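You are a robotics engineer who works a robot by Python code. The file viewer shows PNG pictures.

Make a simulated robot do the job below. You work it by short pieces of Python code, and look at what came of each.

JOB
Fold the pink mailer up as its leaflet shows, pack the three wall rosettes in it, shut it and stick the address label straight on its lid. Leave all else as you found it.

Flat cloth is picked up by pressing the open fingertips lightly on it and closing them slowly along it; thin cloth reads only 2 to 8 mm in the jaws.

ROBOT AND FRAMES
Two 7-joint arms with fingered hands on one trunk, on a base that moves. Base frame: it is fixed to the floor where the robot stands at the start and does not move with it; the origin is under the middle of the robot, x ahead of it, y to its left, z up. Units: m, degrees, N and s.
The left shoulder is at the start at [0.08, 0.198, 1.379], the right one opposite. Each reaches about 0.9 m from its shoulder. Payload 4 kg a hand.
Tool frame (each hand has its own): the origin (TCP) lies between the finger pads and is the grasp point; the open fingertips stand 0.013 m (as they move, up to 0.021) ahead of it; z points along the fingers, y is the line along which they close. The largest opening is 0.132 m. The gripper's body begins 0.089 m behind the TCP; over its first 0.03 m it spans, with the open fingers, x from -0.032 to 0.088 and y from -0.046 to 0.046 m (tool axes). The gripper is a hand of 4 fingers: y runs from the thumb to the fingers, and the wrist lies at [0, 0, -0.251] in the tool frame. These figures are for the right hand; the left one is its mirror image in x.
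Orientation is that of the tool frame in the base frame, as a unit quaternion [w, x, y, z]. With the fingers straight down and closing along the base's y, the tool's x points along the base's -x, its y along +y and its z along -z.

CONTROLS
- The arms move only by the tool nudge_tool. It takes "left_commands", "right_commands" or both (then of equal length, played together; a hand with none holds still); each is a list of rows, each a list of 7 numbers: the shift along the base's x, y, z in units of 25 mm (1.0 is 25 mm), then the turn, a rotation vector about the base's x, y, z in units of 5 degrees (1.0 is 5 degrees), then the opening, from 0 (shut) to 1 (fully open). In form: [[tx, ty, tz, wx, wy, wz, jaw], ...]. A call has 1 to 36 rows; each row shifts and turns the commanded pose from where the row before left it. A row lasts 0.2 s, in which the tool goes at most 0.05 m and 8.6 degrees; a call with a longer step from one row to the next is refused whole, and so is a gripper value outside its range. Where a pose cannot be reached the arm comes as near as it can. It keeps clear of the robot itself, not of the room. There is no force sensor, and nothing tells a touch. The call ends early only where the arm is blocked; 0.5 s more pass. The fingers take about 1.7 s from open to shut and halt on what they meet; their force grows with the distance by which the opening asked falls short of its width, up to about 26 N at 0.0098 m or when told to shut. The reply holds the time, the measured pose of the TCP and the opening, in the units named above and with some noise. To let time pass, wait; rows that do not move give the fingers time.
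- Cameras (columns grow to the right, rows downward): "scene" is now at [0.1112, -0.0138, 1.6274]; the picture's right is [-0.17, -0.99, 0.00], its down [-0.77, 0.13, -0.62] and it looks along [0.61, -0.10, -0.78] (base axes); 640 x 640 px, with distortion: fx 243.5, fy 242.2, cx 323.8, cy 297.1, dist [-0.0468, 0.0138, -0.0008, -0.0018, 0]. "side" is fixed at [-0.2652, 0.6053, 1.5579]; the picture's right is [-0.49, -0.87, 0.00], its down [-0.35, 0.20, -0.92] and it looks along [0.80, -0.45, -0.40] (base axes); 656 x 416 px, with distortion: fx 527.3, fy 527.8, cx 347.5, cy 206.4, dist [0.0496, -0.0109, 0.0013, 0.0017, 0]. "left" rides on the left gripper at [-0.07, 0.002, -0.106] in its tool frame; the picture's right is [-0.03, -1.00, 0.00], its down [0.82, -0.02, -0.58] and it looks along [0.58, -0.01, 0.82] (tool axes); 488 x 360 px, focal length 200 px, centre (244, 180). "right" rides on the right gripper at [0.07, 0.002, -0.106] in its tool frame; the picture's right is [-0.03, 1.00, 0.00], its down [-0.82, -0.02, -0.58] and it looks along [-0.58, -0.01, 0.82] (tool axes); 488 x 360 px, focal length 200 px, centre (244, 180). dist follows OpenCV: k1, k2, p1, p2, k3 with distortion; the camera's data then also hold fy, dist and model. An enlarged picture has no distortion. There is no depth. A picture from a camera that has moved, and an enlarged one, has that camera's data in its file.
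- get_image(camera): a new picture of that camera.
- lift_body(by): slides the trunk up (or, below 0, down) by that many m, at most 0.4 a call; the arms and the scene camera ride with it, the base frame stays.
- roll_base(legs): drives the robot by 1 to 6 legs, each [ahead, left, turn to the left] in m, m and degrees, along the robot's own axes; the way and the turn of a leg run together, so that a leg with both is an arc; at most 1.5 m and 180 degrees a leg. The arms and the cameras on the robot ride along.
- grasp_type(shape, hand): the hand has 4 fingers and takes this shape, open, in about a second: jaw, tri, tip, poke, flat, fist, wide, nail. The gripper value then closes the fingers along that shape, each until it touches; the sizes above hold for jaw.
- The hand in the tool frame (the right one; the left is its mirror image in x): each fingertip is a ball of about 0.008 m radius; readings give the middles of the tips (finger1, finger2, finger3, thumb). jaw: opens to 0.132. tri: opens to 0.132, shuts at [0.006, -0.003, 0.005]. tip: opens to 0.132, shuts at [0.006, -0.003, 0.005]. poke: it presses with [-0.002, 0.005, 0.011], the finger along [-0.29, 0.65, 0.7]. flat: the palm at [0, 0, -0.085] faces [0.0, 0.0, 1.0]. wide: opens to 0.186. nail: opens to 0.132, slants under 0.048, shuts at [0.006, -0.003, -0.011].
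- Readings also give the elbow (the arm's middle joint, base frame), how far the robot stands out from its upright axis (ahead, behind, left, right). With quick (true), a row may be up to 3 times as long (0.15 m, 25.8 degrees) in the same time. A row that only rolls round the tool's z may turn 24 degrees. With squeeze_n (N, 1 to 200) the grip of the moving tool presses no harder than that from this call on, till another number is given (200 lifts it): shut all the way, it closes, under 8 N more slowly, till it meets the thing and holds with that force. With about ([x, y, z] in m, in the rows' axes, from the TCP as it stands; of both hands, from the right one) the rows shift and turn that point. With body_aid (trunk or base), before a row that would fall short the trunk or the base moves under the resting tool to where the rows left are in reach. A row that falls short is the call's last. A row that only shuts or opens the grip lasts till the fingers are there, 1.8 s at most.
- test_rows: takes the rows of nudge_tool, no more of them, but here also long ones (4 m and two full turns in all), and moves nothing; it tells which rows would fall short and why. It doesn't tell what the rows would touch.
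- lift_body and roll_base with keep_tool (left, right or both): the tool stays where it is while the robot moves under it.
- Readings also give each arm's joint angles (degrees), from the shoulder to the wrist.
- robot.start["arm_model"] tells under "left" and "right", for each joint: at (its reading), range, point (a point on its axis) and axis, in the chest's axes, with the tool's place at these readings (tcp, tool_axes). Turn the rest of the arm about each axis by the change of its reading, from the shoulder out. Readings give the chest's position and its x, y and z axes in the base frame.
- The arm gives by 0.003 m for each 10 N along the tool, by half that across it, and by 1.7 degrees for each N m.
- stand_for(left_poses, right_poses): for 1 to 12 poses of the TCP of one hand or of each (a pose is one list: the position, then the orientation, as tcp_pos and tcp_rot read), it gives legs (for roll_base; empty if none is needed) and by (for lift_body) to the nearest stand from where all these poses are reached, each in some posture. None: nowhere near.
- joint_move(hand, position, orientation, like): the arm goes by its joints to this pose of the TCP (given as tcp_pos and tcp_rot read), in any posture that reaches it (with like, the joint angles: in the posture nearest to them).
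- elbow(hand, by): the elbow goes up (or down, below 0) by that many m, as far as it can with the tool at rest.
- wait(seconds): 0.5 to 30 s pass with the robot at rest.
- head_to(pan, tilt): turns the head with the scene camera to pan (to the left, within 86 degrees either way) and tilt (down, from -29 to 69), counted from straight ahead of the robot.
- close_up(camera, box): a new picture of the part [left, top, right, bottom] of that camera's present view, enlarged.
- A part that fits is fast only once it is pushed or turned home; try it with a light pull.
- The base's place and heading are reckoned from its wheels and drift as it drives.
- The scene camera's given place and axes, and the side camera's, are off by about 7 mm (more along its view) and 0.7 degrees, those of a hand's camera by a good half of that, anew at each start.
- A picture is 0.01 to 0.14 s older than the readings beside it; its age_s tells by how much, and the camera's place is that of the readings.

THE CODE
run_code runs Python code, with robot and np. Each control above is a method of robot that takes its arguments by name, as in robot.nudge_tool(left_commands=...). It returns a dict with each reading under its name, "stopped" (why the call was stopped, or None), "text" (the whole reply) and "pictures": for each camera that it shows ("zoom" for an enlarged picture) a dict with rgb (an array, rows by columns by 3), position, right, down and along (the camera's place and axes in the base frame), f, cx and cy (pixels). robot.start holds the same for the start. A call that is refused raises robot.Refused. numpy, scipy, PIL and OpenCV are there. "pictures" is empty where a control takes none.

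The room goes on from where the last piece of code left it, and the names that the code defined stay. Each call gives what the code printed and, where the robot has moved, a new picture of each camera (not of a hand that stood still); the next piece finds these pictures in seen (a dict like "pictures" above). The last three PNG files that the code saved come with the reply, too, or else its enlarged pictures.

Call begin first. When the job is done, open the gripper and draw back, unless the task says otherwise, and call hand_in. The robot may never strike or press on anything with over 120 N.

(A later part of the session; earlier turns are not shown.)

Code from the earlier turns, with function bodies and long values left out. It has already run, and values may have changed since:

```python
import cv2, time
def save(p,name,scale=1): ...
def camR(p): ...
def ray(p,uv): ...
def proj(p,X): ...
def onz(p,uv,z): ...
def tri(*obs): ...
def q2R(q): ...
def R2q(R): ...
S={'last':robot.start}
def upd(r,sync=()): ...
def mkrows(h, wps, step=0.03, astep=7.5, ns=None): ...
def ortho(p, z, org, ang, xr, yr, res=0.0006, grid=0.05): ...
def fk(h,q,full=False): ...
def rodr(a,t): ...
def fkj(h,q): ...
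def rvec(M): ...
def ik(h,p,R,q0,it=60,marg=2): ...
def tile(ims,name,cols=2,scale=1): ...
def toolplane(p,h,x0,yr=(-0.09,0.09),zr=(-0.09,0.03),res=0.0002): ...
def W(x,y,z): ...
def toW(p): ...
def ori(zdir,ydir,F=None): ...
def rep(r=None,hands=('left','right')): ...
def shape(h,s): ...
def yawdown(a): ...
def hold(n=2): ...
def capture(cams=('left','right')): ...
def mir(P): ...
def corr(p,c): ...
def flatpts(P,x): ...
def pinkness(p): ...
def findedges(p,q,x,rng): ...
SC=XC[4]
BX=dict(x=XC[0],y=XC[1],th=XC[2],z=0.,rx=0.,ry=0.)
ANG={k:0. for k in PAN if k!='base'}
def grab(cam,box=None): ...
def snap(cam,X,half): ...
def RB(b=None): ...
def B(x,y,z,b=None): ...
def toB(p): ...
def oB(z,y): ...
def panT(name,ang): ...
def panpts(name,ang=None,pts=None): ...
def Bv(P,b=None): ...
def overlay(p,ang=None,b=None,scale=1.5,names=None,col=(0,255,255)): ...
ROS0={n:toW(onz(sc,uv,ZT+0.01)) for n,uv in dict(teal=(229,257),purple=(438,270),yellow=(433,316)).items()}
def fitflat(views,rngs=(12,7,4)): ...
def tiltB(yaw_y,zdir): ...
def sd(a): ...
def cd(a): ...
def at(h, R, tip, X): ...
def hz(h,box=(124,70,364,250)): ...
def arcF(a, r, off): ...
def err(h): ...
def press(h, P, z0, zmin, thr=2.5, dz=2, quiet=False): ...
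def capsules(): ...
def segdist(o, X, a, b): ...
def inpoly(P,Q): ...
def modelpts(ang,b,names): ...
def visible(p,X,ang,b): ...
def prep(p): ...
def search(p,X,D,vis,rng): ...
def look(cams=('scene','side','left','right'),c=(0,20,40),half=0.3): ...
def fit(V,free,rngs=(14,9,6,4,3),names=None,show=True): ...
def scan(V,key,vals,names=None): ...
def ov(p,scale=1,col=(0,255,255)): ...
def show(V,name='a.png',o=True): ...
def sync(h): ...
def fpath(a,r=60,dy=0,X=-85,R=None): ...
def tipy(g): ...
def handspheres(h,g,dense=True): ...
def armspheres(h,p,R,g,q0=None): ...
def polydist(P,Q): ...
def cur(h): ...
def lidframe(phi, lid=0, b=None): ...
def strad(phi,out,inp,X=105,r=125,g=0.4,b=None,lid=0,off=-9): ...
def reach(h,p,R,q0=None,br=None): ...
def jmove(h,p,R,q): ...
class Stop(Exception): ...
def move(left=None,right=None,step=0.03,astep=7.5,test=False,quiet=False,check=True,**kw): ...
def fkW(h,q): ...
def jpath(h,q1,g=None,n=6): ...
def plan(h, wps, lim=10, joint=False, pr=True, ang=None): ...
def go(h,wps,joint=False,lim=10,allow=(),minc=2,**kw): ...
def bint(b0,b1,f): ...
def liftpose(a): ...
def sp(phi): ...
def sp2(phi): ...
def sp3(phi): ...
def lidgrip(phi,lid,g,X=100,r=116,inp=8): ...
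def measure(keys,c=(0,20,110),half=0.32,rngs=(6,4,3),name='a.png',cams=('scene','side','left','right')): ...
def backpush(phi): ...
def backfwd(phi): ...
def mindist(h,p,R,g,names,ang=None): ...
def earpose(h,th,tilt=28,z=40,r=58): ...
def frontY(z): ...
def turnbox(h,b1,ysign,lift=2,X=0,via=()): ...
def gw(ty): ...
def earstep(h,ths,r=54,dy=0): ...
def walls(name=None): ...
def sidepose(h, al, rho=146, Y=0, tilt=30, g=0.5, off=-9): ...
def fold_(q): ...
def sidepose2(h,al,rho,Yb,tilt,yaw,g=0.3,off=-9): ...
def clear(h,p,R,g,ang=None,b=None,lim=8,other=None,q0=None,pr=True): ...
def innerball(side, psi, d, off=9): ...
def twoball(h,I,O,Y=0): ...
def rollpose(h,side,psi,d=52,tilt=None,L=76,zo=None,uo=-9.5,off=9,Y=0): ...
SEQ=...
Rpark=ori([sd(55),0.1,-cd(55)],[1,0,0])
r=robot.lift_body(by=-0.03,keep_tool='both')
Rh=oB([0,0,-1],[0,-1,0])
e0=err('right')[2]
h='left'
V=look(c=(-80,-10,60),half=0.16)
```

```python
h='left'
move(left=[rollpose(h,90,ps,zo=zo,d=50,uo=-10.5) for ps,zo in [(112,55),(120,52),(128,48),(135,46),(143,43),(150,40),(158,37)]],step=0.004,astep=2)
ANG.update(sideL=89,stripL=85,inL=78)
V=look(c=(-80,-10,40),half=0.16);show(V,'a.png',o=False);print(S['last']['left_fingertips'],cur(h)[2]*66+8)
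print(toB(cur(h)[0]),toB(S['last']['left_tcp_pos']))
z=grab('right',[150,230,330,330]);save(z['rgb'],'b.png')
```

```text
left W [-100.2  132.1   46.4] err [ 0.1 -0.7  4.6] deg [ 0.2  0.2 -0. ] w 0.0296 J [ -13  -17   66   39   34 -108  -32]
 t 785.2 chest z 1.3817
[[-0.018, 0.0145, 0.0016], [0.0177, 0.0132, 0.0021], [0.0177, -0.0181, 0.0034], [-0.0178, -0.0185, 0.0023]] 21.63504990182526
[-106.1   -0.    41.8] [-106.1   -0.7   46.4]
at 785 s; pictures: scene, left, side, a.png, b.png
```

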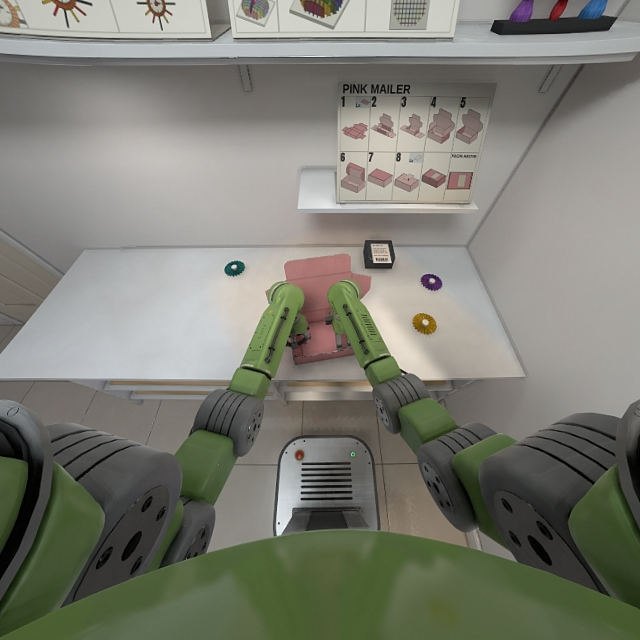

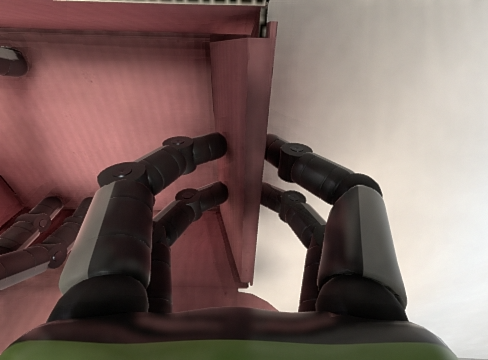

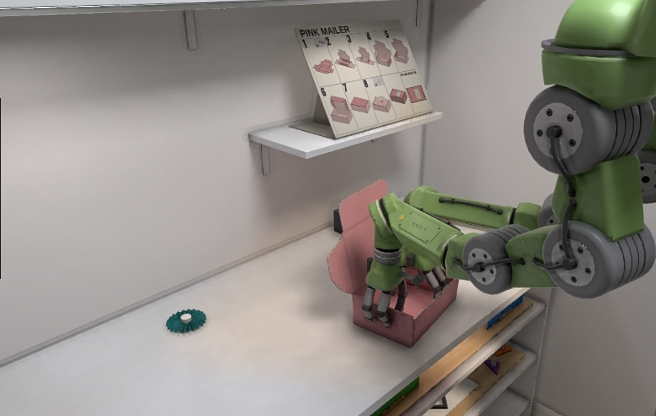

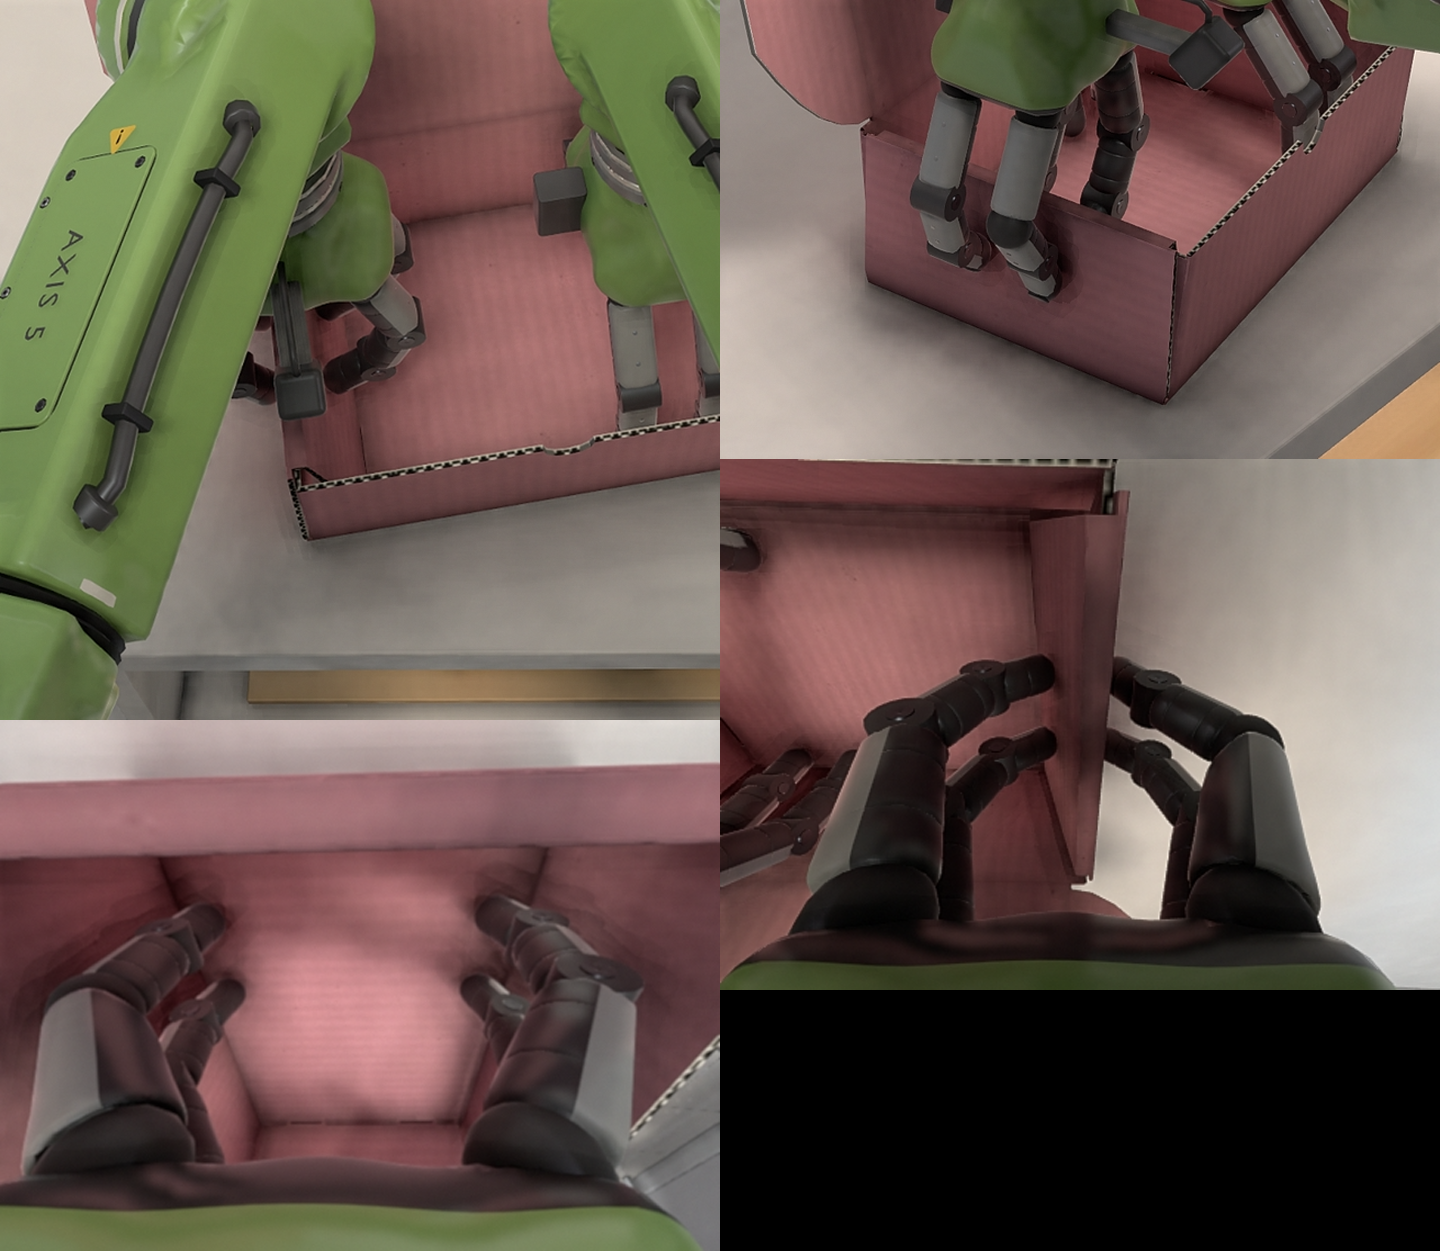

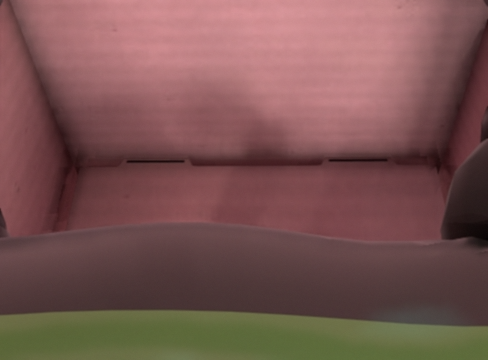

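```python
h='left'
Rvl=oB([0,0,-1],[1,0,0])
move(left=[(B(-109.5,0,41.5),Rvl,0.15),(B(-112,0,41),Rvl,0.10),(B(-114.2,0,40),Rvl,0.05)],step=0.002,astep=2)
move(left=[(None,None,0.0)]);robot.wait(seconds=0.7)
print(S['last']['left_fingertips'])
z1=grab('right',[150,230,330,330]);z2=grab('left')
move(left=[(B(-113.8,0,44),Rvl,0.0)],step=0.003,quiet=True)
move(left=[(None,None,0.25)]);robot.wait(seconds=1)
z3=grab('right',[150,230,330,330]);z4=grab('left')
save(np.vstack([np.hstack([z1['rgb'],z2['rgb']]),np.hstack([z3['rgb'],z4['rgb']])]),'b.png')
```

```text
left W [-107.8  131.    42.4] err [ 0.4 -0.5  2.4] deg [ 0.2  0.1 -0. ] w 0.0196 J [ -12  -18   66   40   34 -107  -34]
 t 786.9 chest z 1.3813
left W [-107.8  131.    42.4] err [ 0.4 -0.5  2.4] deg [ 0.2  0.1 -0. ] w 0.0196 J [ -12  -18   66   40   34 -107  -34]
 t 787.3 chest z 1.3813
[[-0.0184, 0.0085, 0.0019], [0.0173, 0.0078, 0.0006], [0.0174, -0.0103, 0.0013], [-0.0178, -0.0117, 0.0007]]
left W [-107.5  130.6   46.6] err [ 0.4 -1.   2.6] deg [ 0.   0.1 -0. ] w 0.0338 J [ -12  -18   67   40   35 -108  -34]
 t 791.2 chest z 1.382
at 792 s; pictures: scene, left, side, b.png
```

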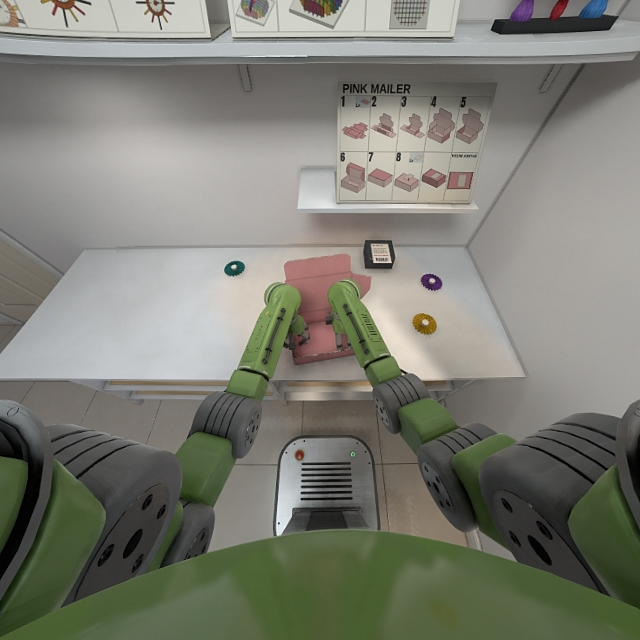

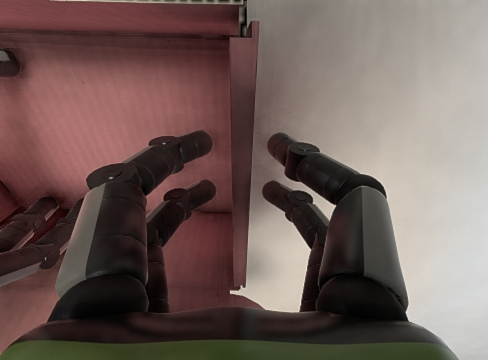

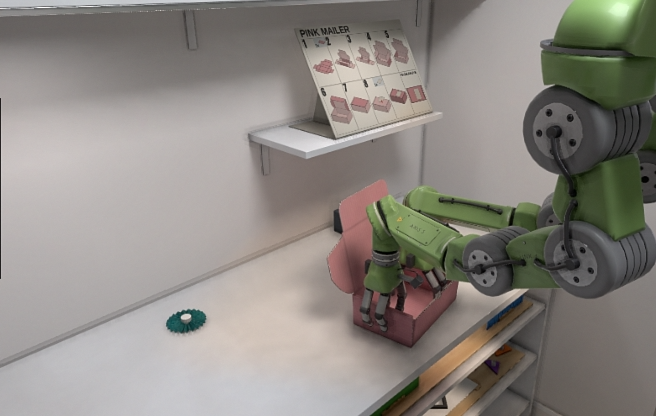

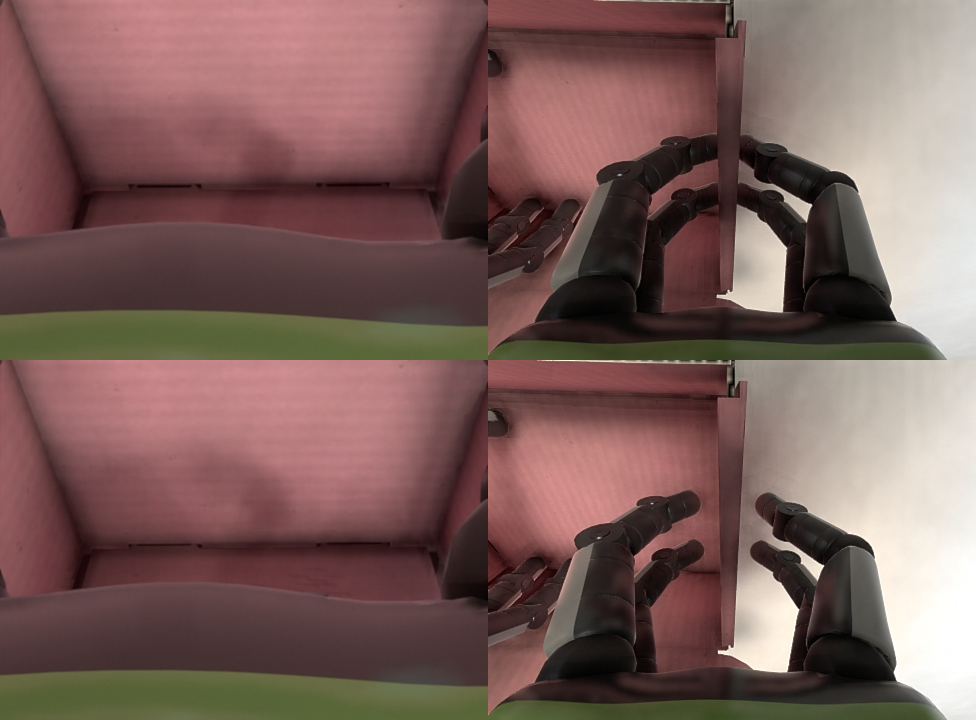

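```python
ANG.update(sideL=90,stripL=90,inL=90,eFL=90,eBL=90,eFR=90,eBR=90)
go('left',[(B(-114,0,112),Rvl,0.3),(B(-190,-10,125),oB([sd(35),0,-cd(35)],[1,0,0]),0.3)],step=0.02,allow=('eFL','eBL','sideL','inL','stripL'),quiet=True)
p,R,g=cur('right');pb=toB(p)
move(right=[(p+np.array([0,0,0.015]),None,None)],step=0.01,quiet=True)
go('right',[(B(pb[0],0,30),Rh,0.5),(B(pb[0],-10,120),None,0.3),(B(190,-20,130),oB([-sd(35),0,-cd(35)],[-1,0,0]),0.3)],step=0.02)
sync(['left','right'])
V=look(c=(0,0,60),half=0.2);fit(V,['x','y','th','front','back','lid','sideR','sideL'],rngs=(5,4,3));show(V,'a.png',o=False)
z=grab('scene',[335,70,500,215]);save(z['rgb'],'b.png')
```

```text
right W [195.9 159.8 131.1] err [ 0.7 -0.6  1.1] deg [0.2 0.2 0.2] w 0.0406 J [  17   -1   62   32   84 -136  -60]
 t 800.3 chest z 1.3783
sync left [ 0.8 -0.2  0.5]
sync right [ 0.6  0.2 -0.1]
fit {'x': 3.8, 'y': 149.6, 'th': 9.2, 'front': 87.2, 'back': 84.0, 'lid': -6.6, 'sideR': 89.2, 'sideL': 90.3} score 0.371
at 802 s; pictures: scene, right, left, side, a.png, b.png
```

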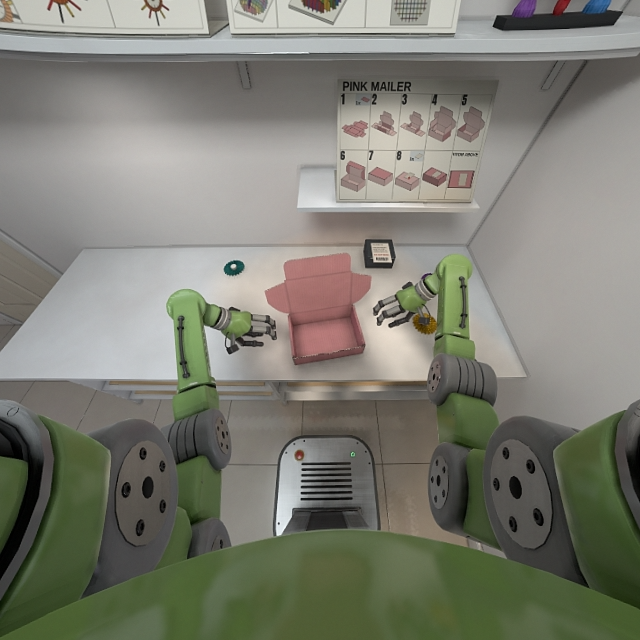

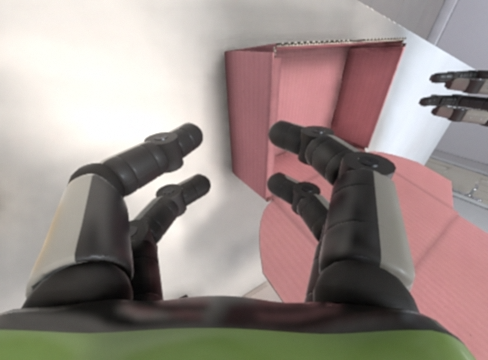

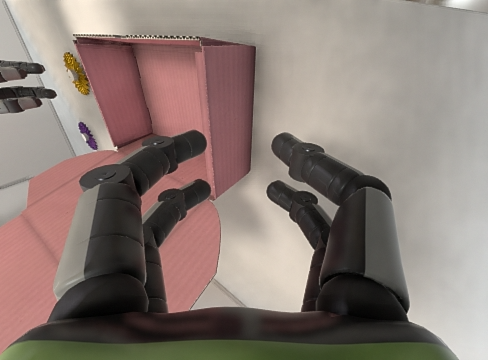

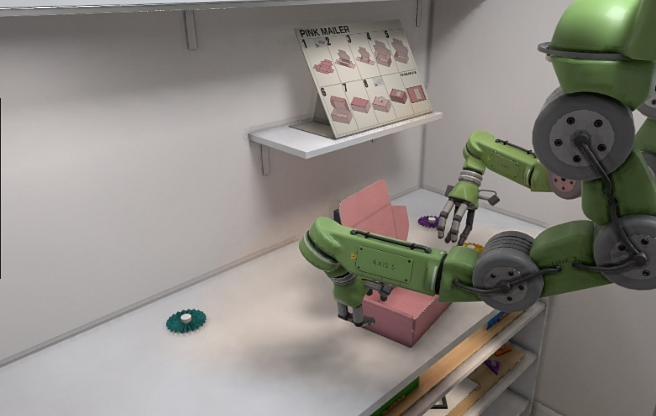

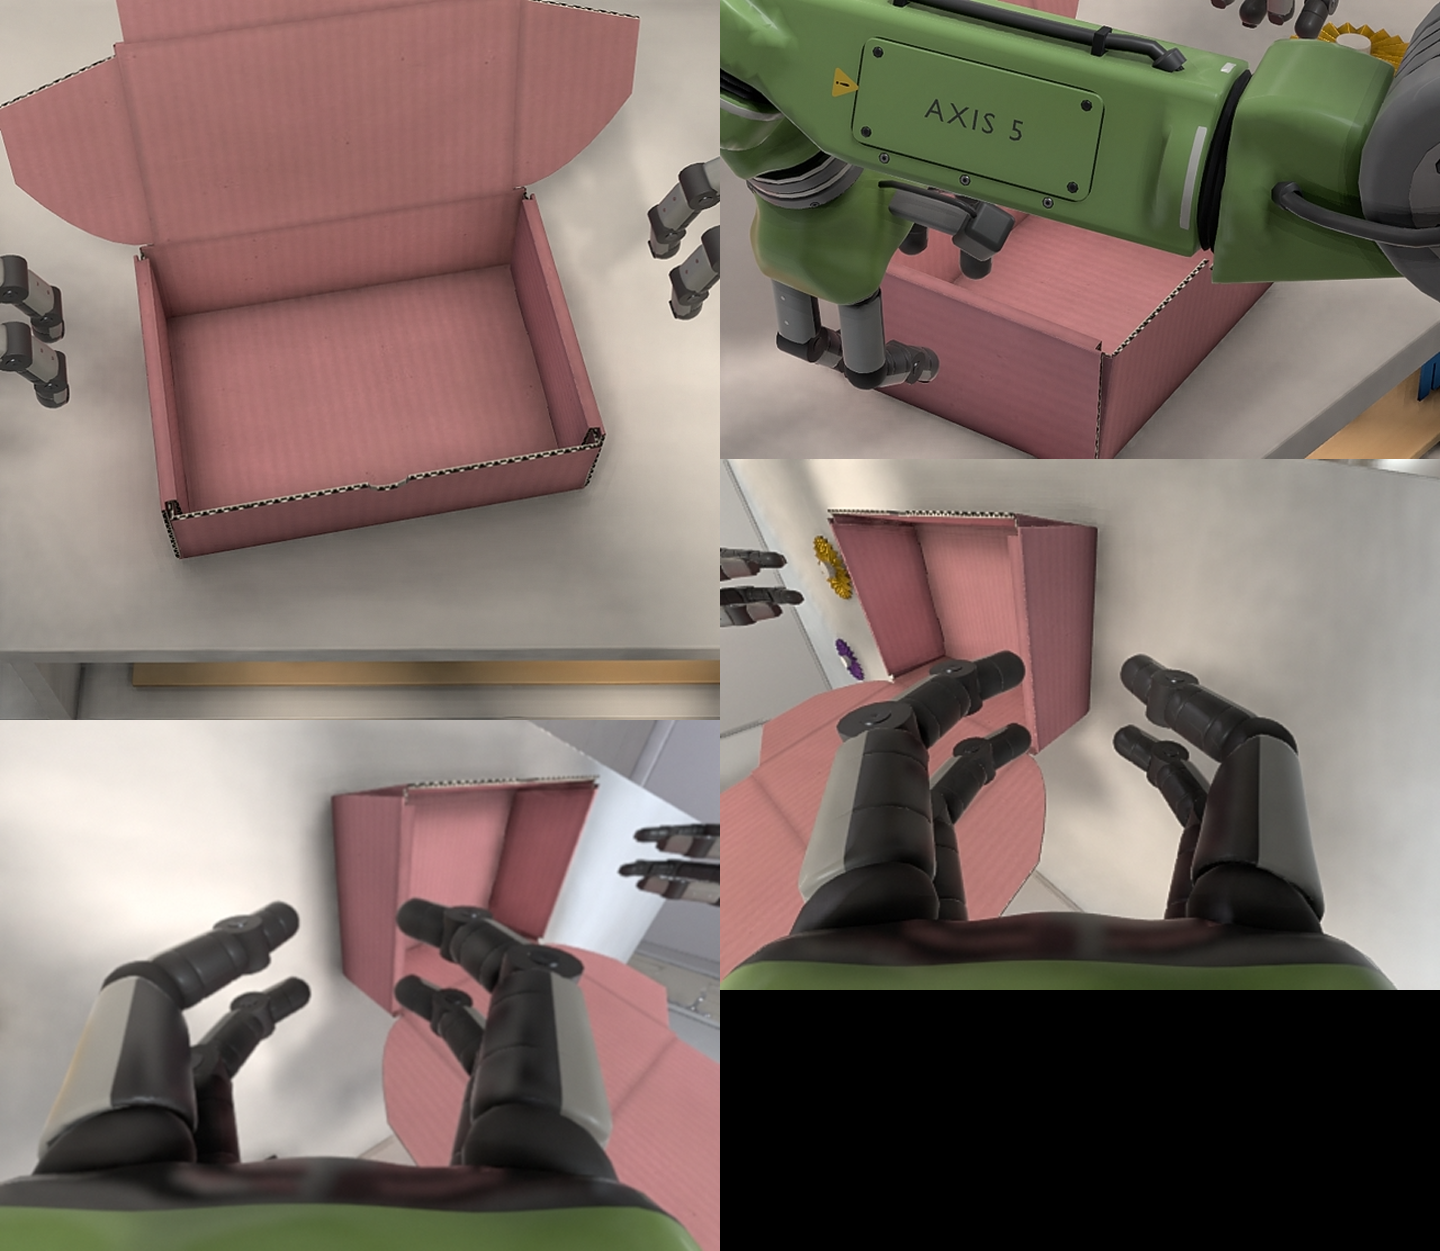

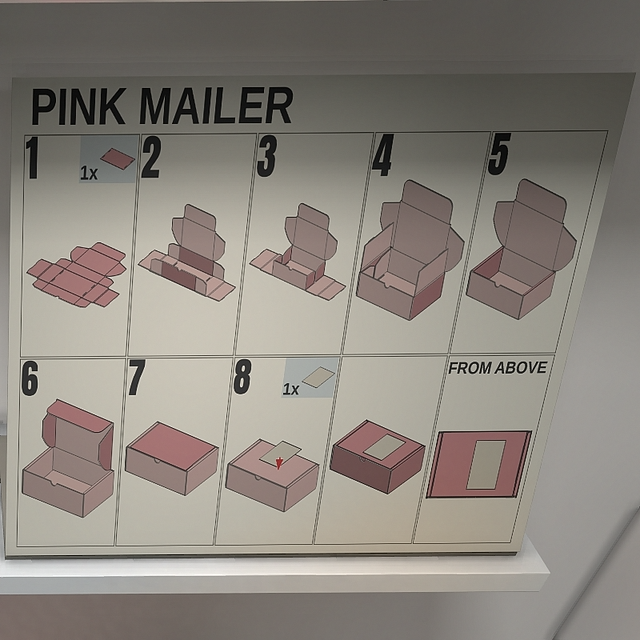

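```python
go('right',[(W(250,120,150),ori([-0.1,0.35,-1],[-1,0,0]),0.6)],step=0.03,quiet=True)
ims=[];RP={}
for n,c in ROS0.items():
    for cam in('scene','side'):
        p=snap(cam,W(*c),0.075);RP[n,cam]=p;ims.append(cv2.resize(p['rgb'],(480,int(480*p['rgb'].shape[0]/p['rgb'].shape[1]))))
print(ROS0,[i.shape for i in ims])
save(np.hstack([np.vstack(ims[i:i+2]) for i in(0,2,4)]),'a.png')
```

```text
{'teal': array([-388. ,  487.7,   10. ]), 'purple': array([455.5, 404. ,  10. ]), 'yellow': array([378.6, 193.7,  10. ])} [(480, 480, 3), (305, 480, 3), (480, 480, 3), (305, 480, 3), (480, 480, 3), (305, 480, 3)]
at 803 s; pictures: scene, right, side, a.png
```

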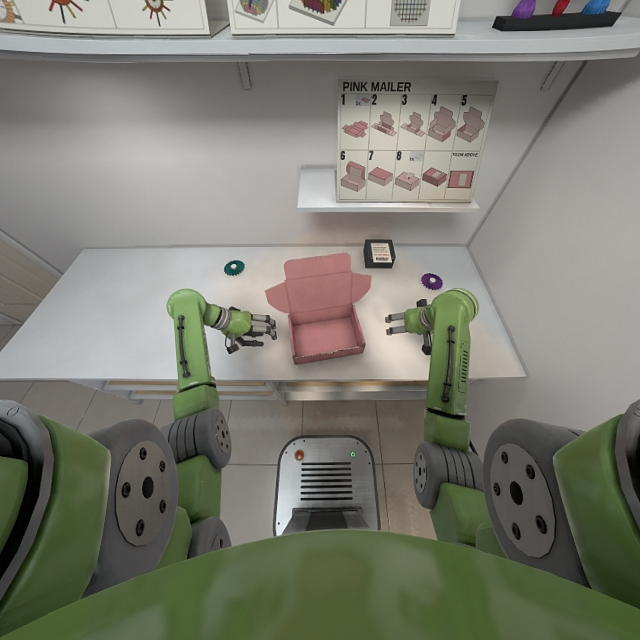

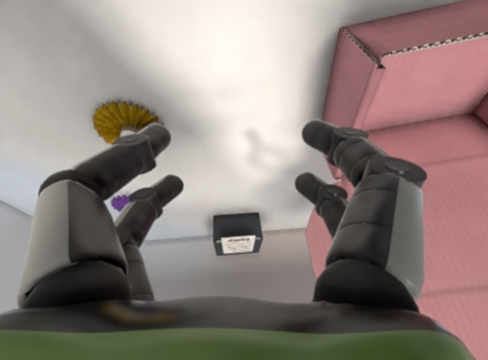

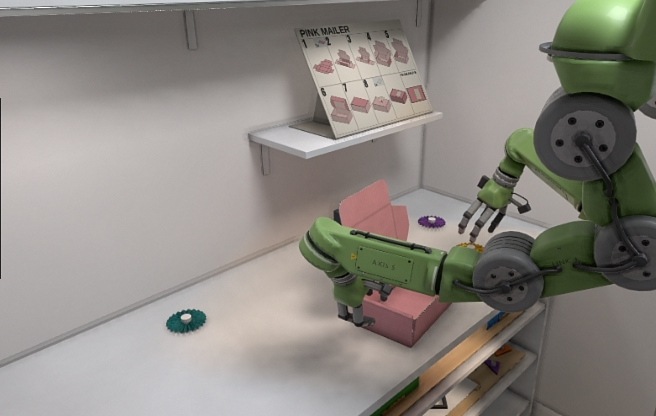

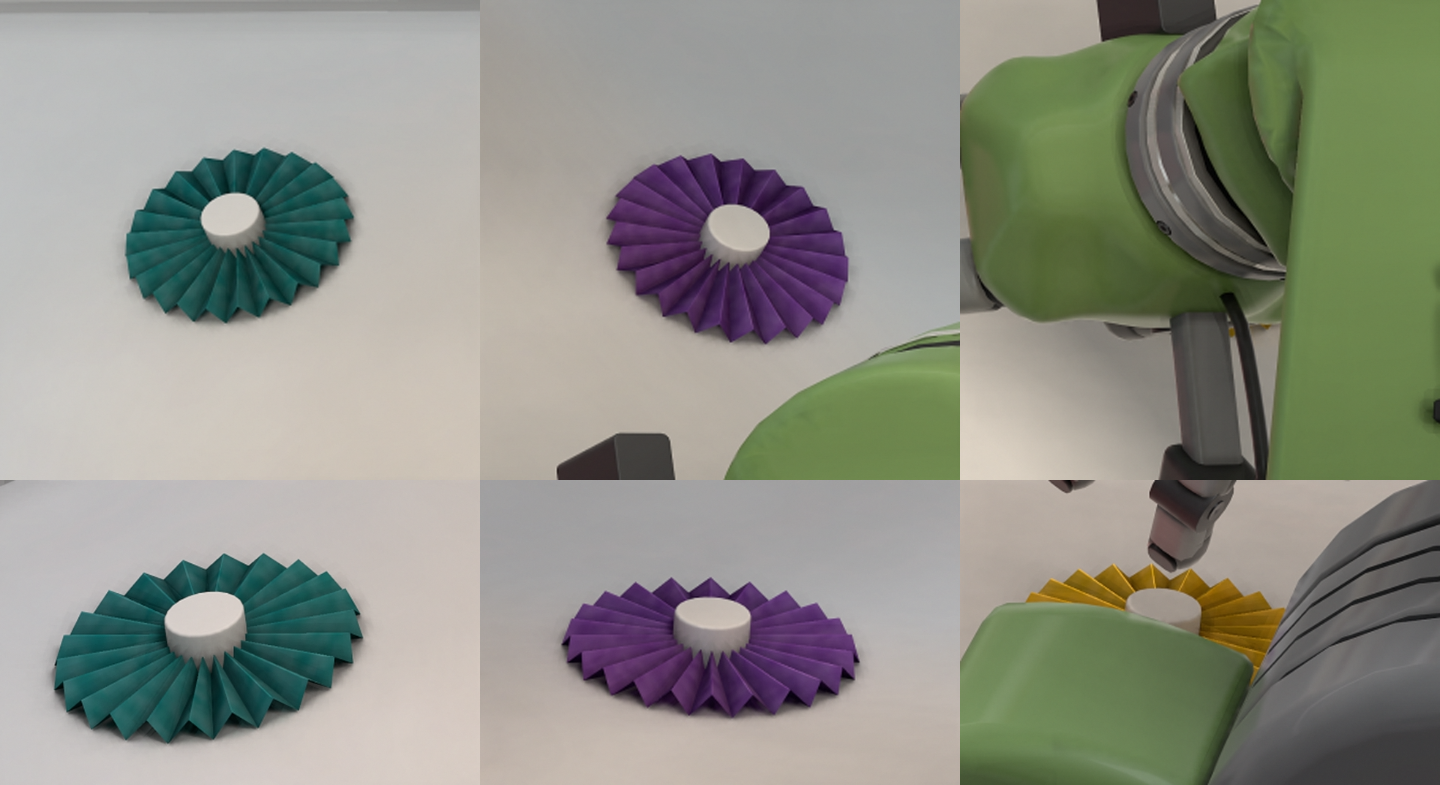

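```python
def px(p,x,y,x0,y0): s=p['rgb'].shape[1]/480;return ((x-x0)*s,(y-y0)*s)
ROS={}
for n,a,b,x0 in[('teal',(230.5,214),(205,613),0),('purple',(739,228),(712,614),480)]:
    X,e=tri((RP[n,'scene'],px(RP[n,'scene'],*a,x0,0)),(RP[n,'side'],px(RP[n,'side'],*b,x0,480)));ROS[n]=toW(X);print(n,toW(X),e)
p=RP['teal','side']
for a,b in[((165,617),(245,610)),((55,680),(362,630))]:
    for z in(4,20): print(z,np.linalg.norm(onz(p,px(p,*a,0,480),W(0,0,z)[2])-onz(p,px(p,*b,0,480),W(0,0,z)[2])))
p=RP['purple','side']
for a,b in[((674,615),(751,615)),((563,645),(859,650))]:
    for z in(4,20): print(z,np.linalg.norm(onz(p,px(p,*a,480,480),W(0,0,z)[2])-onz(p,px(p,*b,480,480),W(0,0,z)[2])))
for n in('teal','purple'):
  for t in(0,15,30):
    hh='left' if n=='teal' else 'right';R=ori([0,sd(t),-cd(t)],[1 if hh=='left' else -1,0,0])
    r=robot.stand_for(**{hh+'_poses':[list(map(float,W(*ROS[n][:2],z)))+R2q(R) for z in(15,80)]});print(n,t,r['text'][:260].replace('\n',' | '))
```

```text
teal [-393.1  499.7   13.7] [0.0002, 0.0002]
purple [463.4 411.6  11.3] [0.0004, 0.0004]
4 0.02442516788594086
20 0.023902018588084488
4 0.09157251489905295
20 0.08961117333955648
4 0.024475569453346214
20 0.02395134063191306
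4 0.09247422355128038
20 0.09049356878785897
teal 0 legs: [[0.075, 0.3, 0.0], [0.0, 0.0, -60.0]] | by: -0.3
teal 15 legs: [[0.075, 0.225, 0.0], [0.0, 0.0, -60.0]] | by: -0.3
teal 30 legs: [[0.075, 0.15, 0.0], [0.0, 0.0, -15.0]] | by: -0.3
purple 0 legs: [[0.075, -0.3, 0.0], [0.0, 0.0, 30.0]] | by: -0.3
purple 15 legs: [[0.075, -0.15, 0.0], [0.0, 0.0, 15.0]] | by: -0.2
purple 30 legs: [[0.075, -0.075, 0.0]] | by: -0.3
at 803 s; pictures: scene, side
```

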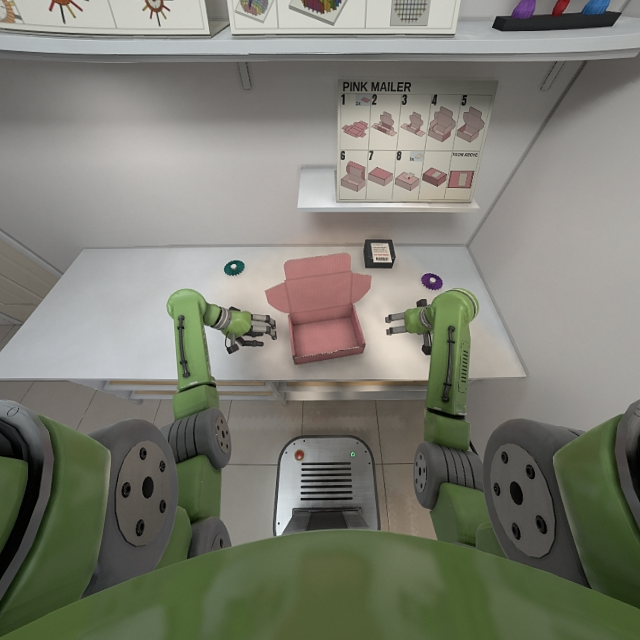

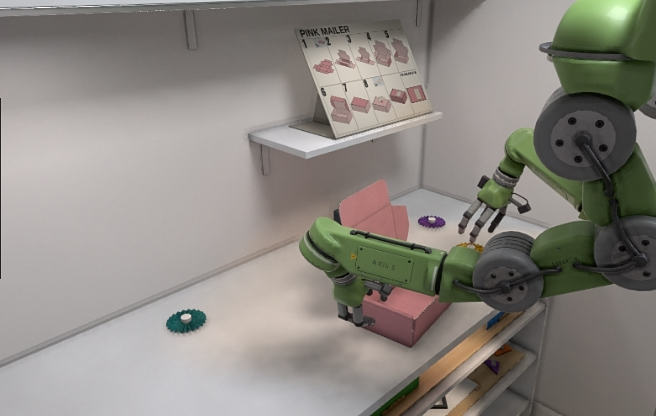

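```python
cz=S['last']['chest position'][2];ch=toW(S['last']['chest position'])
ROS['yellow']=np.array([382,198,18.])
for n in('teal','purple','yellow'):
    hh='left' if n=='teal' else 'right';sh=np.array([ch[0]+(-198 if hh=='left' else 198),ch[1]+80]);d=ROS[n][:2]-sh;d/=np.linalg.norm(d)
    for czz in(1.38,1.30,1.22,1.14):
        S['dz']=czz-cz;out=[]
        for t in(0,15,25,35,45,55):
            R=ori([d[0]*sd(t),d[1]*sd(t),-cd(t)],[d[1],-d[0],0] if hh=='left' else [-d[1],d[0],0])
            ok,q=reach(hh,W(*ROS[n][:2],18),R,[0,40,20,20,20,-90,-60])
            if ok: out.append((t,q.astype(int).tolist()));break
        print(n,czz,out)
S['dz']=0
for s in('tri','tip'):
    r=shape('right',s);print(s,r['right_fingertips']);r=move(right=[(None,None,0.25)],quiet=True);print(r['right_fingertips'],r['right_grip_width'])
    ims.append(grab('right')['rgb'])
save(np.hstack(ims[-2:]),'a.png')
z=snap('side',cur('right')[0]+[0,0,0.04],0.1);save(z['rgb'],'b.png')
```

```text
teal 1.38 []
teal 1.3 []
teal 1.22 [(55, [15, 49, 9, 22, 7, -29, -83])]
teal 1.14 [(45, [15, 53, 17, 23, 15, -56, -75])]
purple 1.38 []
purple 1.3 [(35, [21, 56, 0, 16, 12, -45, -78])]
purple 1.22 [(25, [21, 66, 2, 15, 18, -67, -72])]
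purple 1.14 [(25, [21, 57, 21, 18, 24, -84, -66])]
yellow 1.38 [(0, [21, 15, 39, 27, 30, -98, -60])]
yellow 1.3 [(0, [21, 9, 54, 30, 37, -114, -53])]
yellow 1.22 [(0, [21, 7, 66, 28, 46, -128, -44])]
yellow 1.14 [(0, [21, 10, 77, 22, 55, -141, -35])]
tri [[0.0179, 0.0732, 0.0058], [-0.0181, 0.0729, 0.0043], [-0.0176, -0.0724, 0.0045], [0.0179, -0.0735, 0.0049]]
[[0.0182, 0.0175, 0.0038], [-0.0171, 0.0165, 0.004], [-0.0181, -0.0165, 0.0036], [0.018, -0.0221, 0.004]] 0.0288
tip [[0.0176, 0.0726, 0.0059], [-0.0175, 0.0738, 0.0059], [-0.0177, -0.0736, 0.0057], [0.0188, -0.0726, 0.0058]]
[[0.0181, 0.0245, 0.0054], [-0.0182, 0.0239, 0.0047], [-0.0179, -0.0237, 0.0051], [0.0175, -0.0254, 0.0056]] 0.0335
at 810 s; pictures: scene, right, side, a.png, b.png
```

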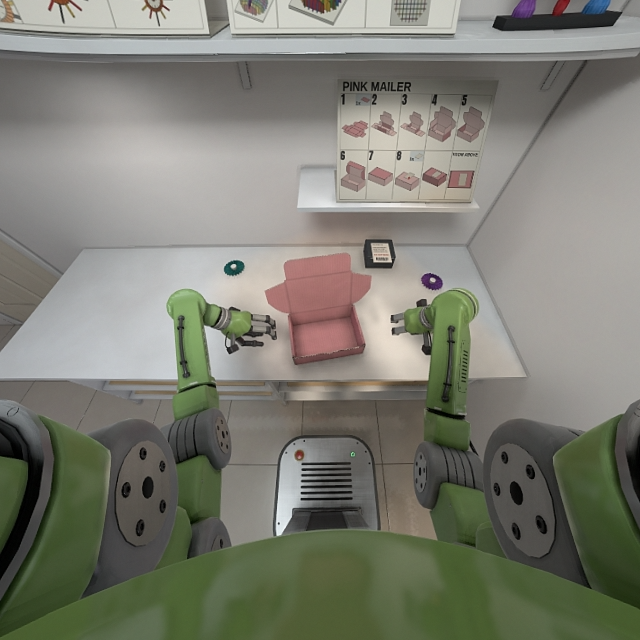

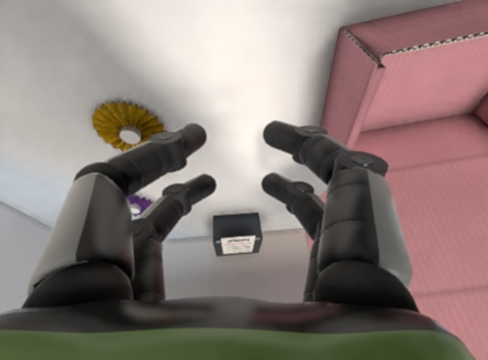

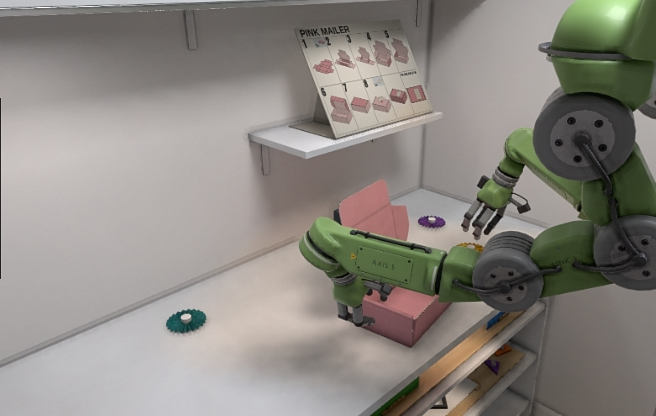

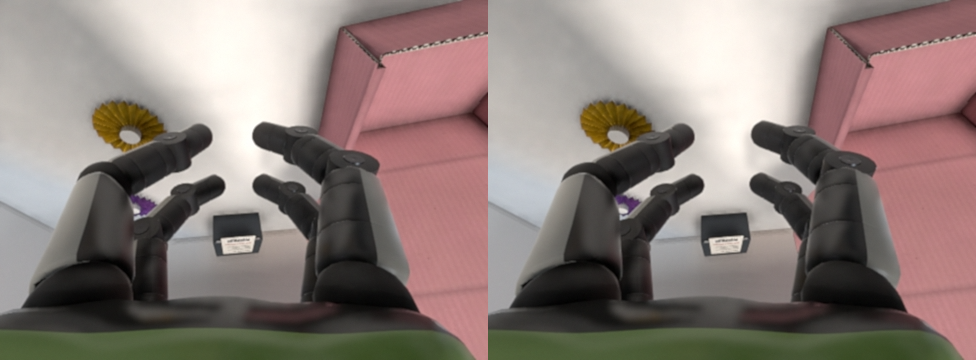

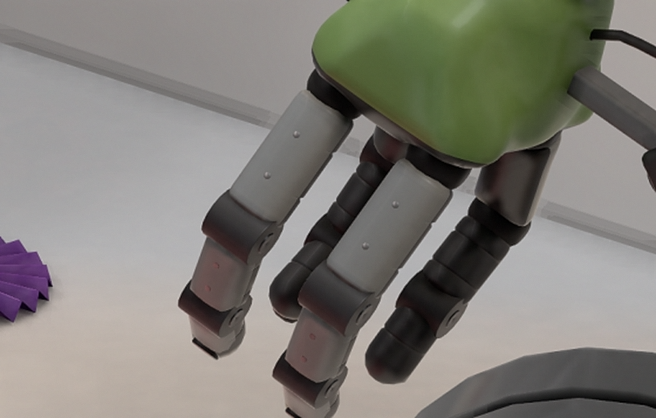

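```python
shape('right','jaw');move(right=[(None,None,0.3)],quiet=True)
def panpose(name,ang,pt,zdir,ydir,n=0):
    Rm,t=panT(name,dict(ANG,**ang));P=Rm@np.array([pt[0],pt[1],n])+t
    return B(*P),oB(Rm@np.array(zdir,float),Rm@np.array(ydir,float))
TH=312.5*SC;LH=157.8*SC;WH=110.5*SC
def tuckgrip(th,lid=None,X=-86,g=0.0,d=34):
    a={'tuck':th}
    if lid is not None:a['lid']=lid
    p,R=panpose('tuck',a,(X,TH+d),[1,0,0],[0,0,-1]);return p,R,g
Rhold=oB([0,0,-1],[-1,0,0]);HOLD=(B(0,-33,16),Rhold,0.9)
clear('right',*HOLD,lim=12)
q=None
for th in(0,30,60,90,108):
    p,R,g=tuckgrip(th,g=0.02);print(th,toB(p),end=' ');ok,hits,q=clear('left',p,R,g,ang={'tuck':th},other=HOLD,q0=q,lim=10)
print(toB(B(*panpts('tuck',dict(ANG,tuck=100))[3])))
```

```text
right reach [ -27   -7   51   43   34 -106  -39] {'base:Ptip': 1, 'base:Pd': 7, 'base:Mtip': 1, 'base:Md': 7, 'TABLE:Ptip': 3, 'TABLE:Pd': 9, 'TABLE:Mtip': 3, 'TABLE:Md': 9}
0 [-86.  123.8 257.2] left reach [  18   20   46    6  129 -121   36] {'lid:Ptip': 8, 'lid:Pd': 9, 'lid:Mtip': 8, 'lid:Md': 9, 'tuck:Ptip': -3, 'tuck:Pd': 0, 'tuck:Pm': 8, 'tuck:Mtip': -3, 'tuck:Md': 0, 'tuck:Mm': 8}
30 [-86.  106.2 256.4] left reach [  18   12   49   16  130 -122   11] {'lid:Ptip': 8, 'lid:Pd': 9, 'lid:Mtip': 8, 'lid:Md': 9, 'tuck:Ptip': -3, 'tuck:Pd': 0, 'tuck:Pm': 8, 'tuck:Mtip': -3, 'tuck:Md': 0, 'tuck:Mm': 8}
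60 [-86.   91.3 247. ] left reach [  19    8   46   24  131 -123  -16] {'lid:Ptip': 8, 'lid:Pd': 9, 'lid:Mtip': 8, 'lid:Md': 9, 'tuck:Ptip': -3, 'tuck:Pd': 0, 'tuck:Pm': 8, 'tuck:Mtip': -3, 'tuck:Md': 0, 'tuck:Mm': 8}
90 [-86.   83.2 231.4] left reach [  19    8   40   31  131 -123  -46] {'lid:Ptip': 8, 'lid:Pd': 9, 'lid:Mtip': 7, 'lid:Md': 6, 'lid:Mm': 6, 'tuck:Ptip': -3, 'tuck:Pd': 0, 'tuck:Pm': 8, 'tuck:Mtip': -3, 'tuck:Md': 0, 'tuck:Mm': 8, 'wingL:Md': 10, 'wingL:Mm': 5, 'wingL:Mp': 5, 'wingL:palm': 7}
108 [-86.   82.5 220.7] left reach [  19   10   35   33  131 -123  -65] {'lid:Ptip': 8, 'lid:Pd': 9, 'lid:Mtip': 4, 'lid:Md': 1, 'lid:Mm': -2, 'lid:Mp': 8, 'tuck:Ptip': -3, 'tuck:Pd': 0, 'tuck:Pm': 8, 'tuck:Mtip': -3, 'tuck:Md': 0, 'tuck:Mm': 8, 'wingL:Md': 5, 'wingL:Mm': -5, 'wingL:Mp': -7, 'wingL:palm': 0}
[ 95.9  51.5 226.8]
at 813 s; pictures: scene, right, side
```

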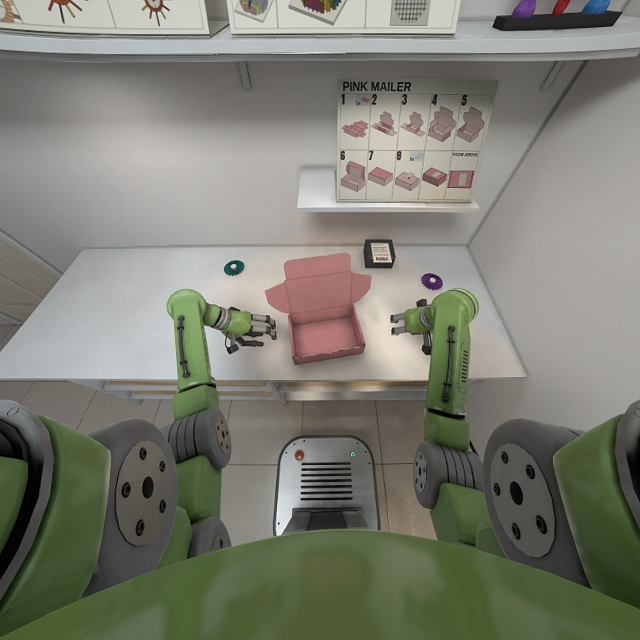

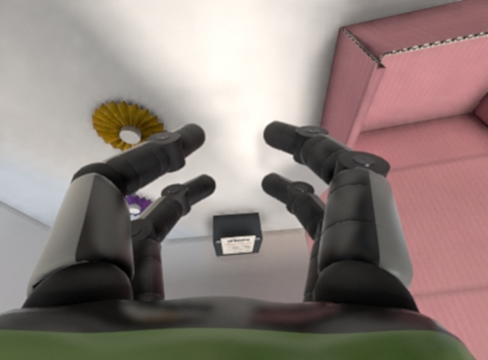

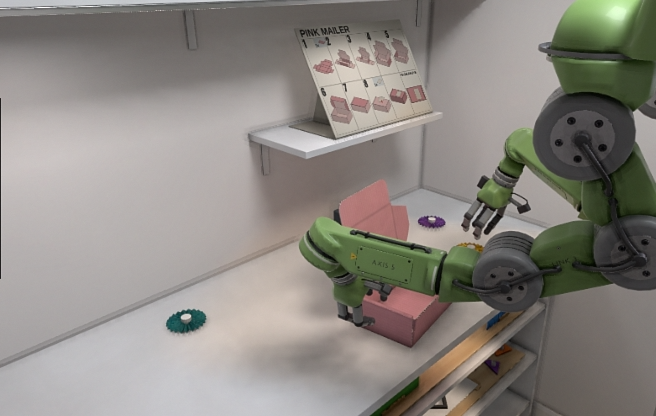

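```python
def tuckgrip(th,lid=None,X=-83,g=0.0,d=39,sl=12,back=0):
    a={'tuck':th}
    if lid is not None:a['lid']=lid
    p,R=panpose('tuck',a,(X,TH+d),[cd(sl),-sd(sl),0],[0,0,-1]);return p-R.apply([0,0,back/1000]),R,g
go('right',[(B(100,-45,125),Rhold,0.3),(B(0,-33,115),Rhold,0.6),(B(0,-33,25),Rhold,0.9)],step=0.025)
e0=err('right')[2]
press('right',lambda z:B(0,-33,z),19,3,thr=e0+6.5)
V=look(c=(0,60,150),half=0.25);fit(V,['x','y','th','back','lid','tuck'],rngs=(4,3))
p1,R1,_=tuckgrip(0,back=70)
go('left',[(B(-215,20,190),oB([sd(60),0,-cd(60)],[0.3,1,0]),0.4),(p1+RB().apply([-0.01,-0.01,0.01]),R1,0.4),tuckgrip(0,g=0.4,back=30),tuckgrip(0,g=0.4)],step=0.02)
V=look(c=(-40,90,220),half=0.2);fit(V,['back','lid','tuck'],rngs=(4,3));show(V,'a.png')
```

```text
right W [  8.  117.3  23.1] err [-1.1  0.2 -1.9] deg [-0.2 -0.2  0.2] w 0.1186 J [ -27   -8   54   43   34 -108  -38]
 t 816.5 chest z 1.3782
press right z 9 err [-0.8 -0.8  6.4]
fit {'x': 3.8, 'y': 149.7, 'th': 9.3, 'back': 84.6, 'lid': -7.5, 'tuck': 1.1} score 0.38
left W [-100.7  260.2  263. ] err [-2.4  0.   1.2] deg [ 0.1 -0.2 -0.1] w 0.053 J [  17   16   59    8  119 -122   47]
 t 826.0 chest z 1.3572
fit {'back': 84.0, 'lid': -6.6, 'tuck': 1.0} score 0.398
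at 826 s; pictures: scene, right, left, side, a.png
```

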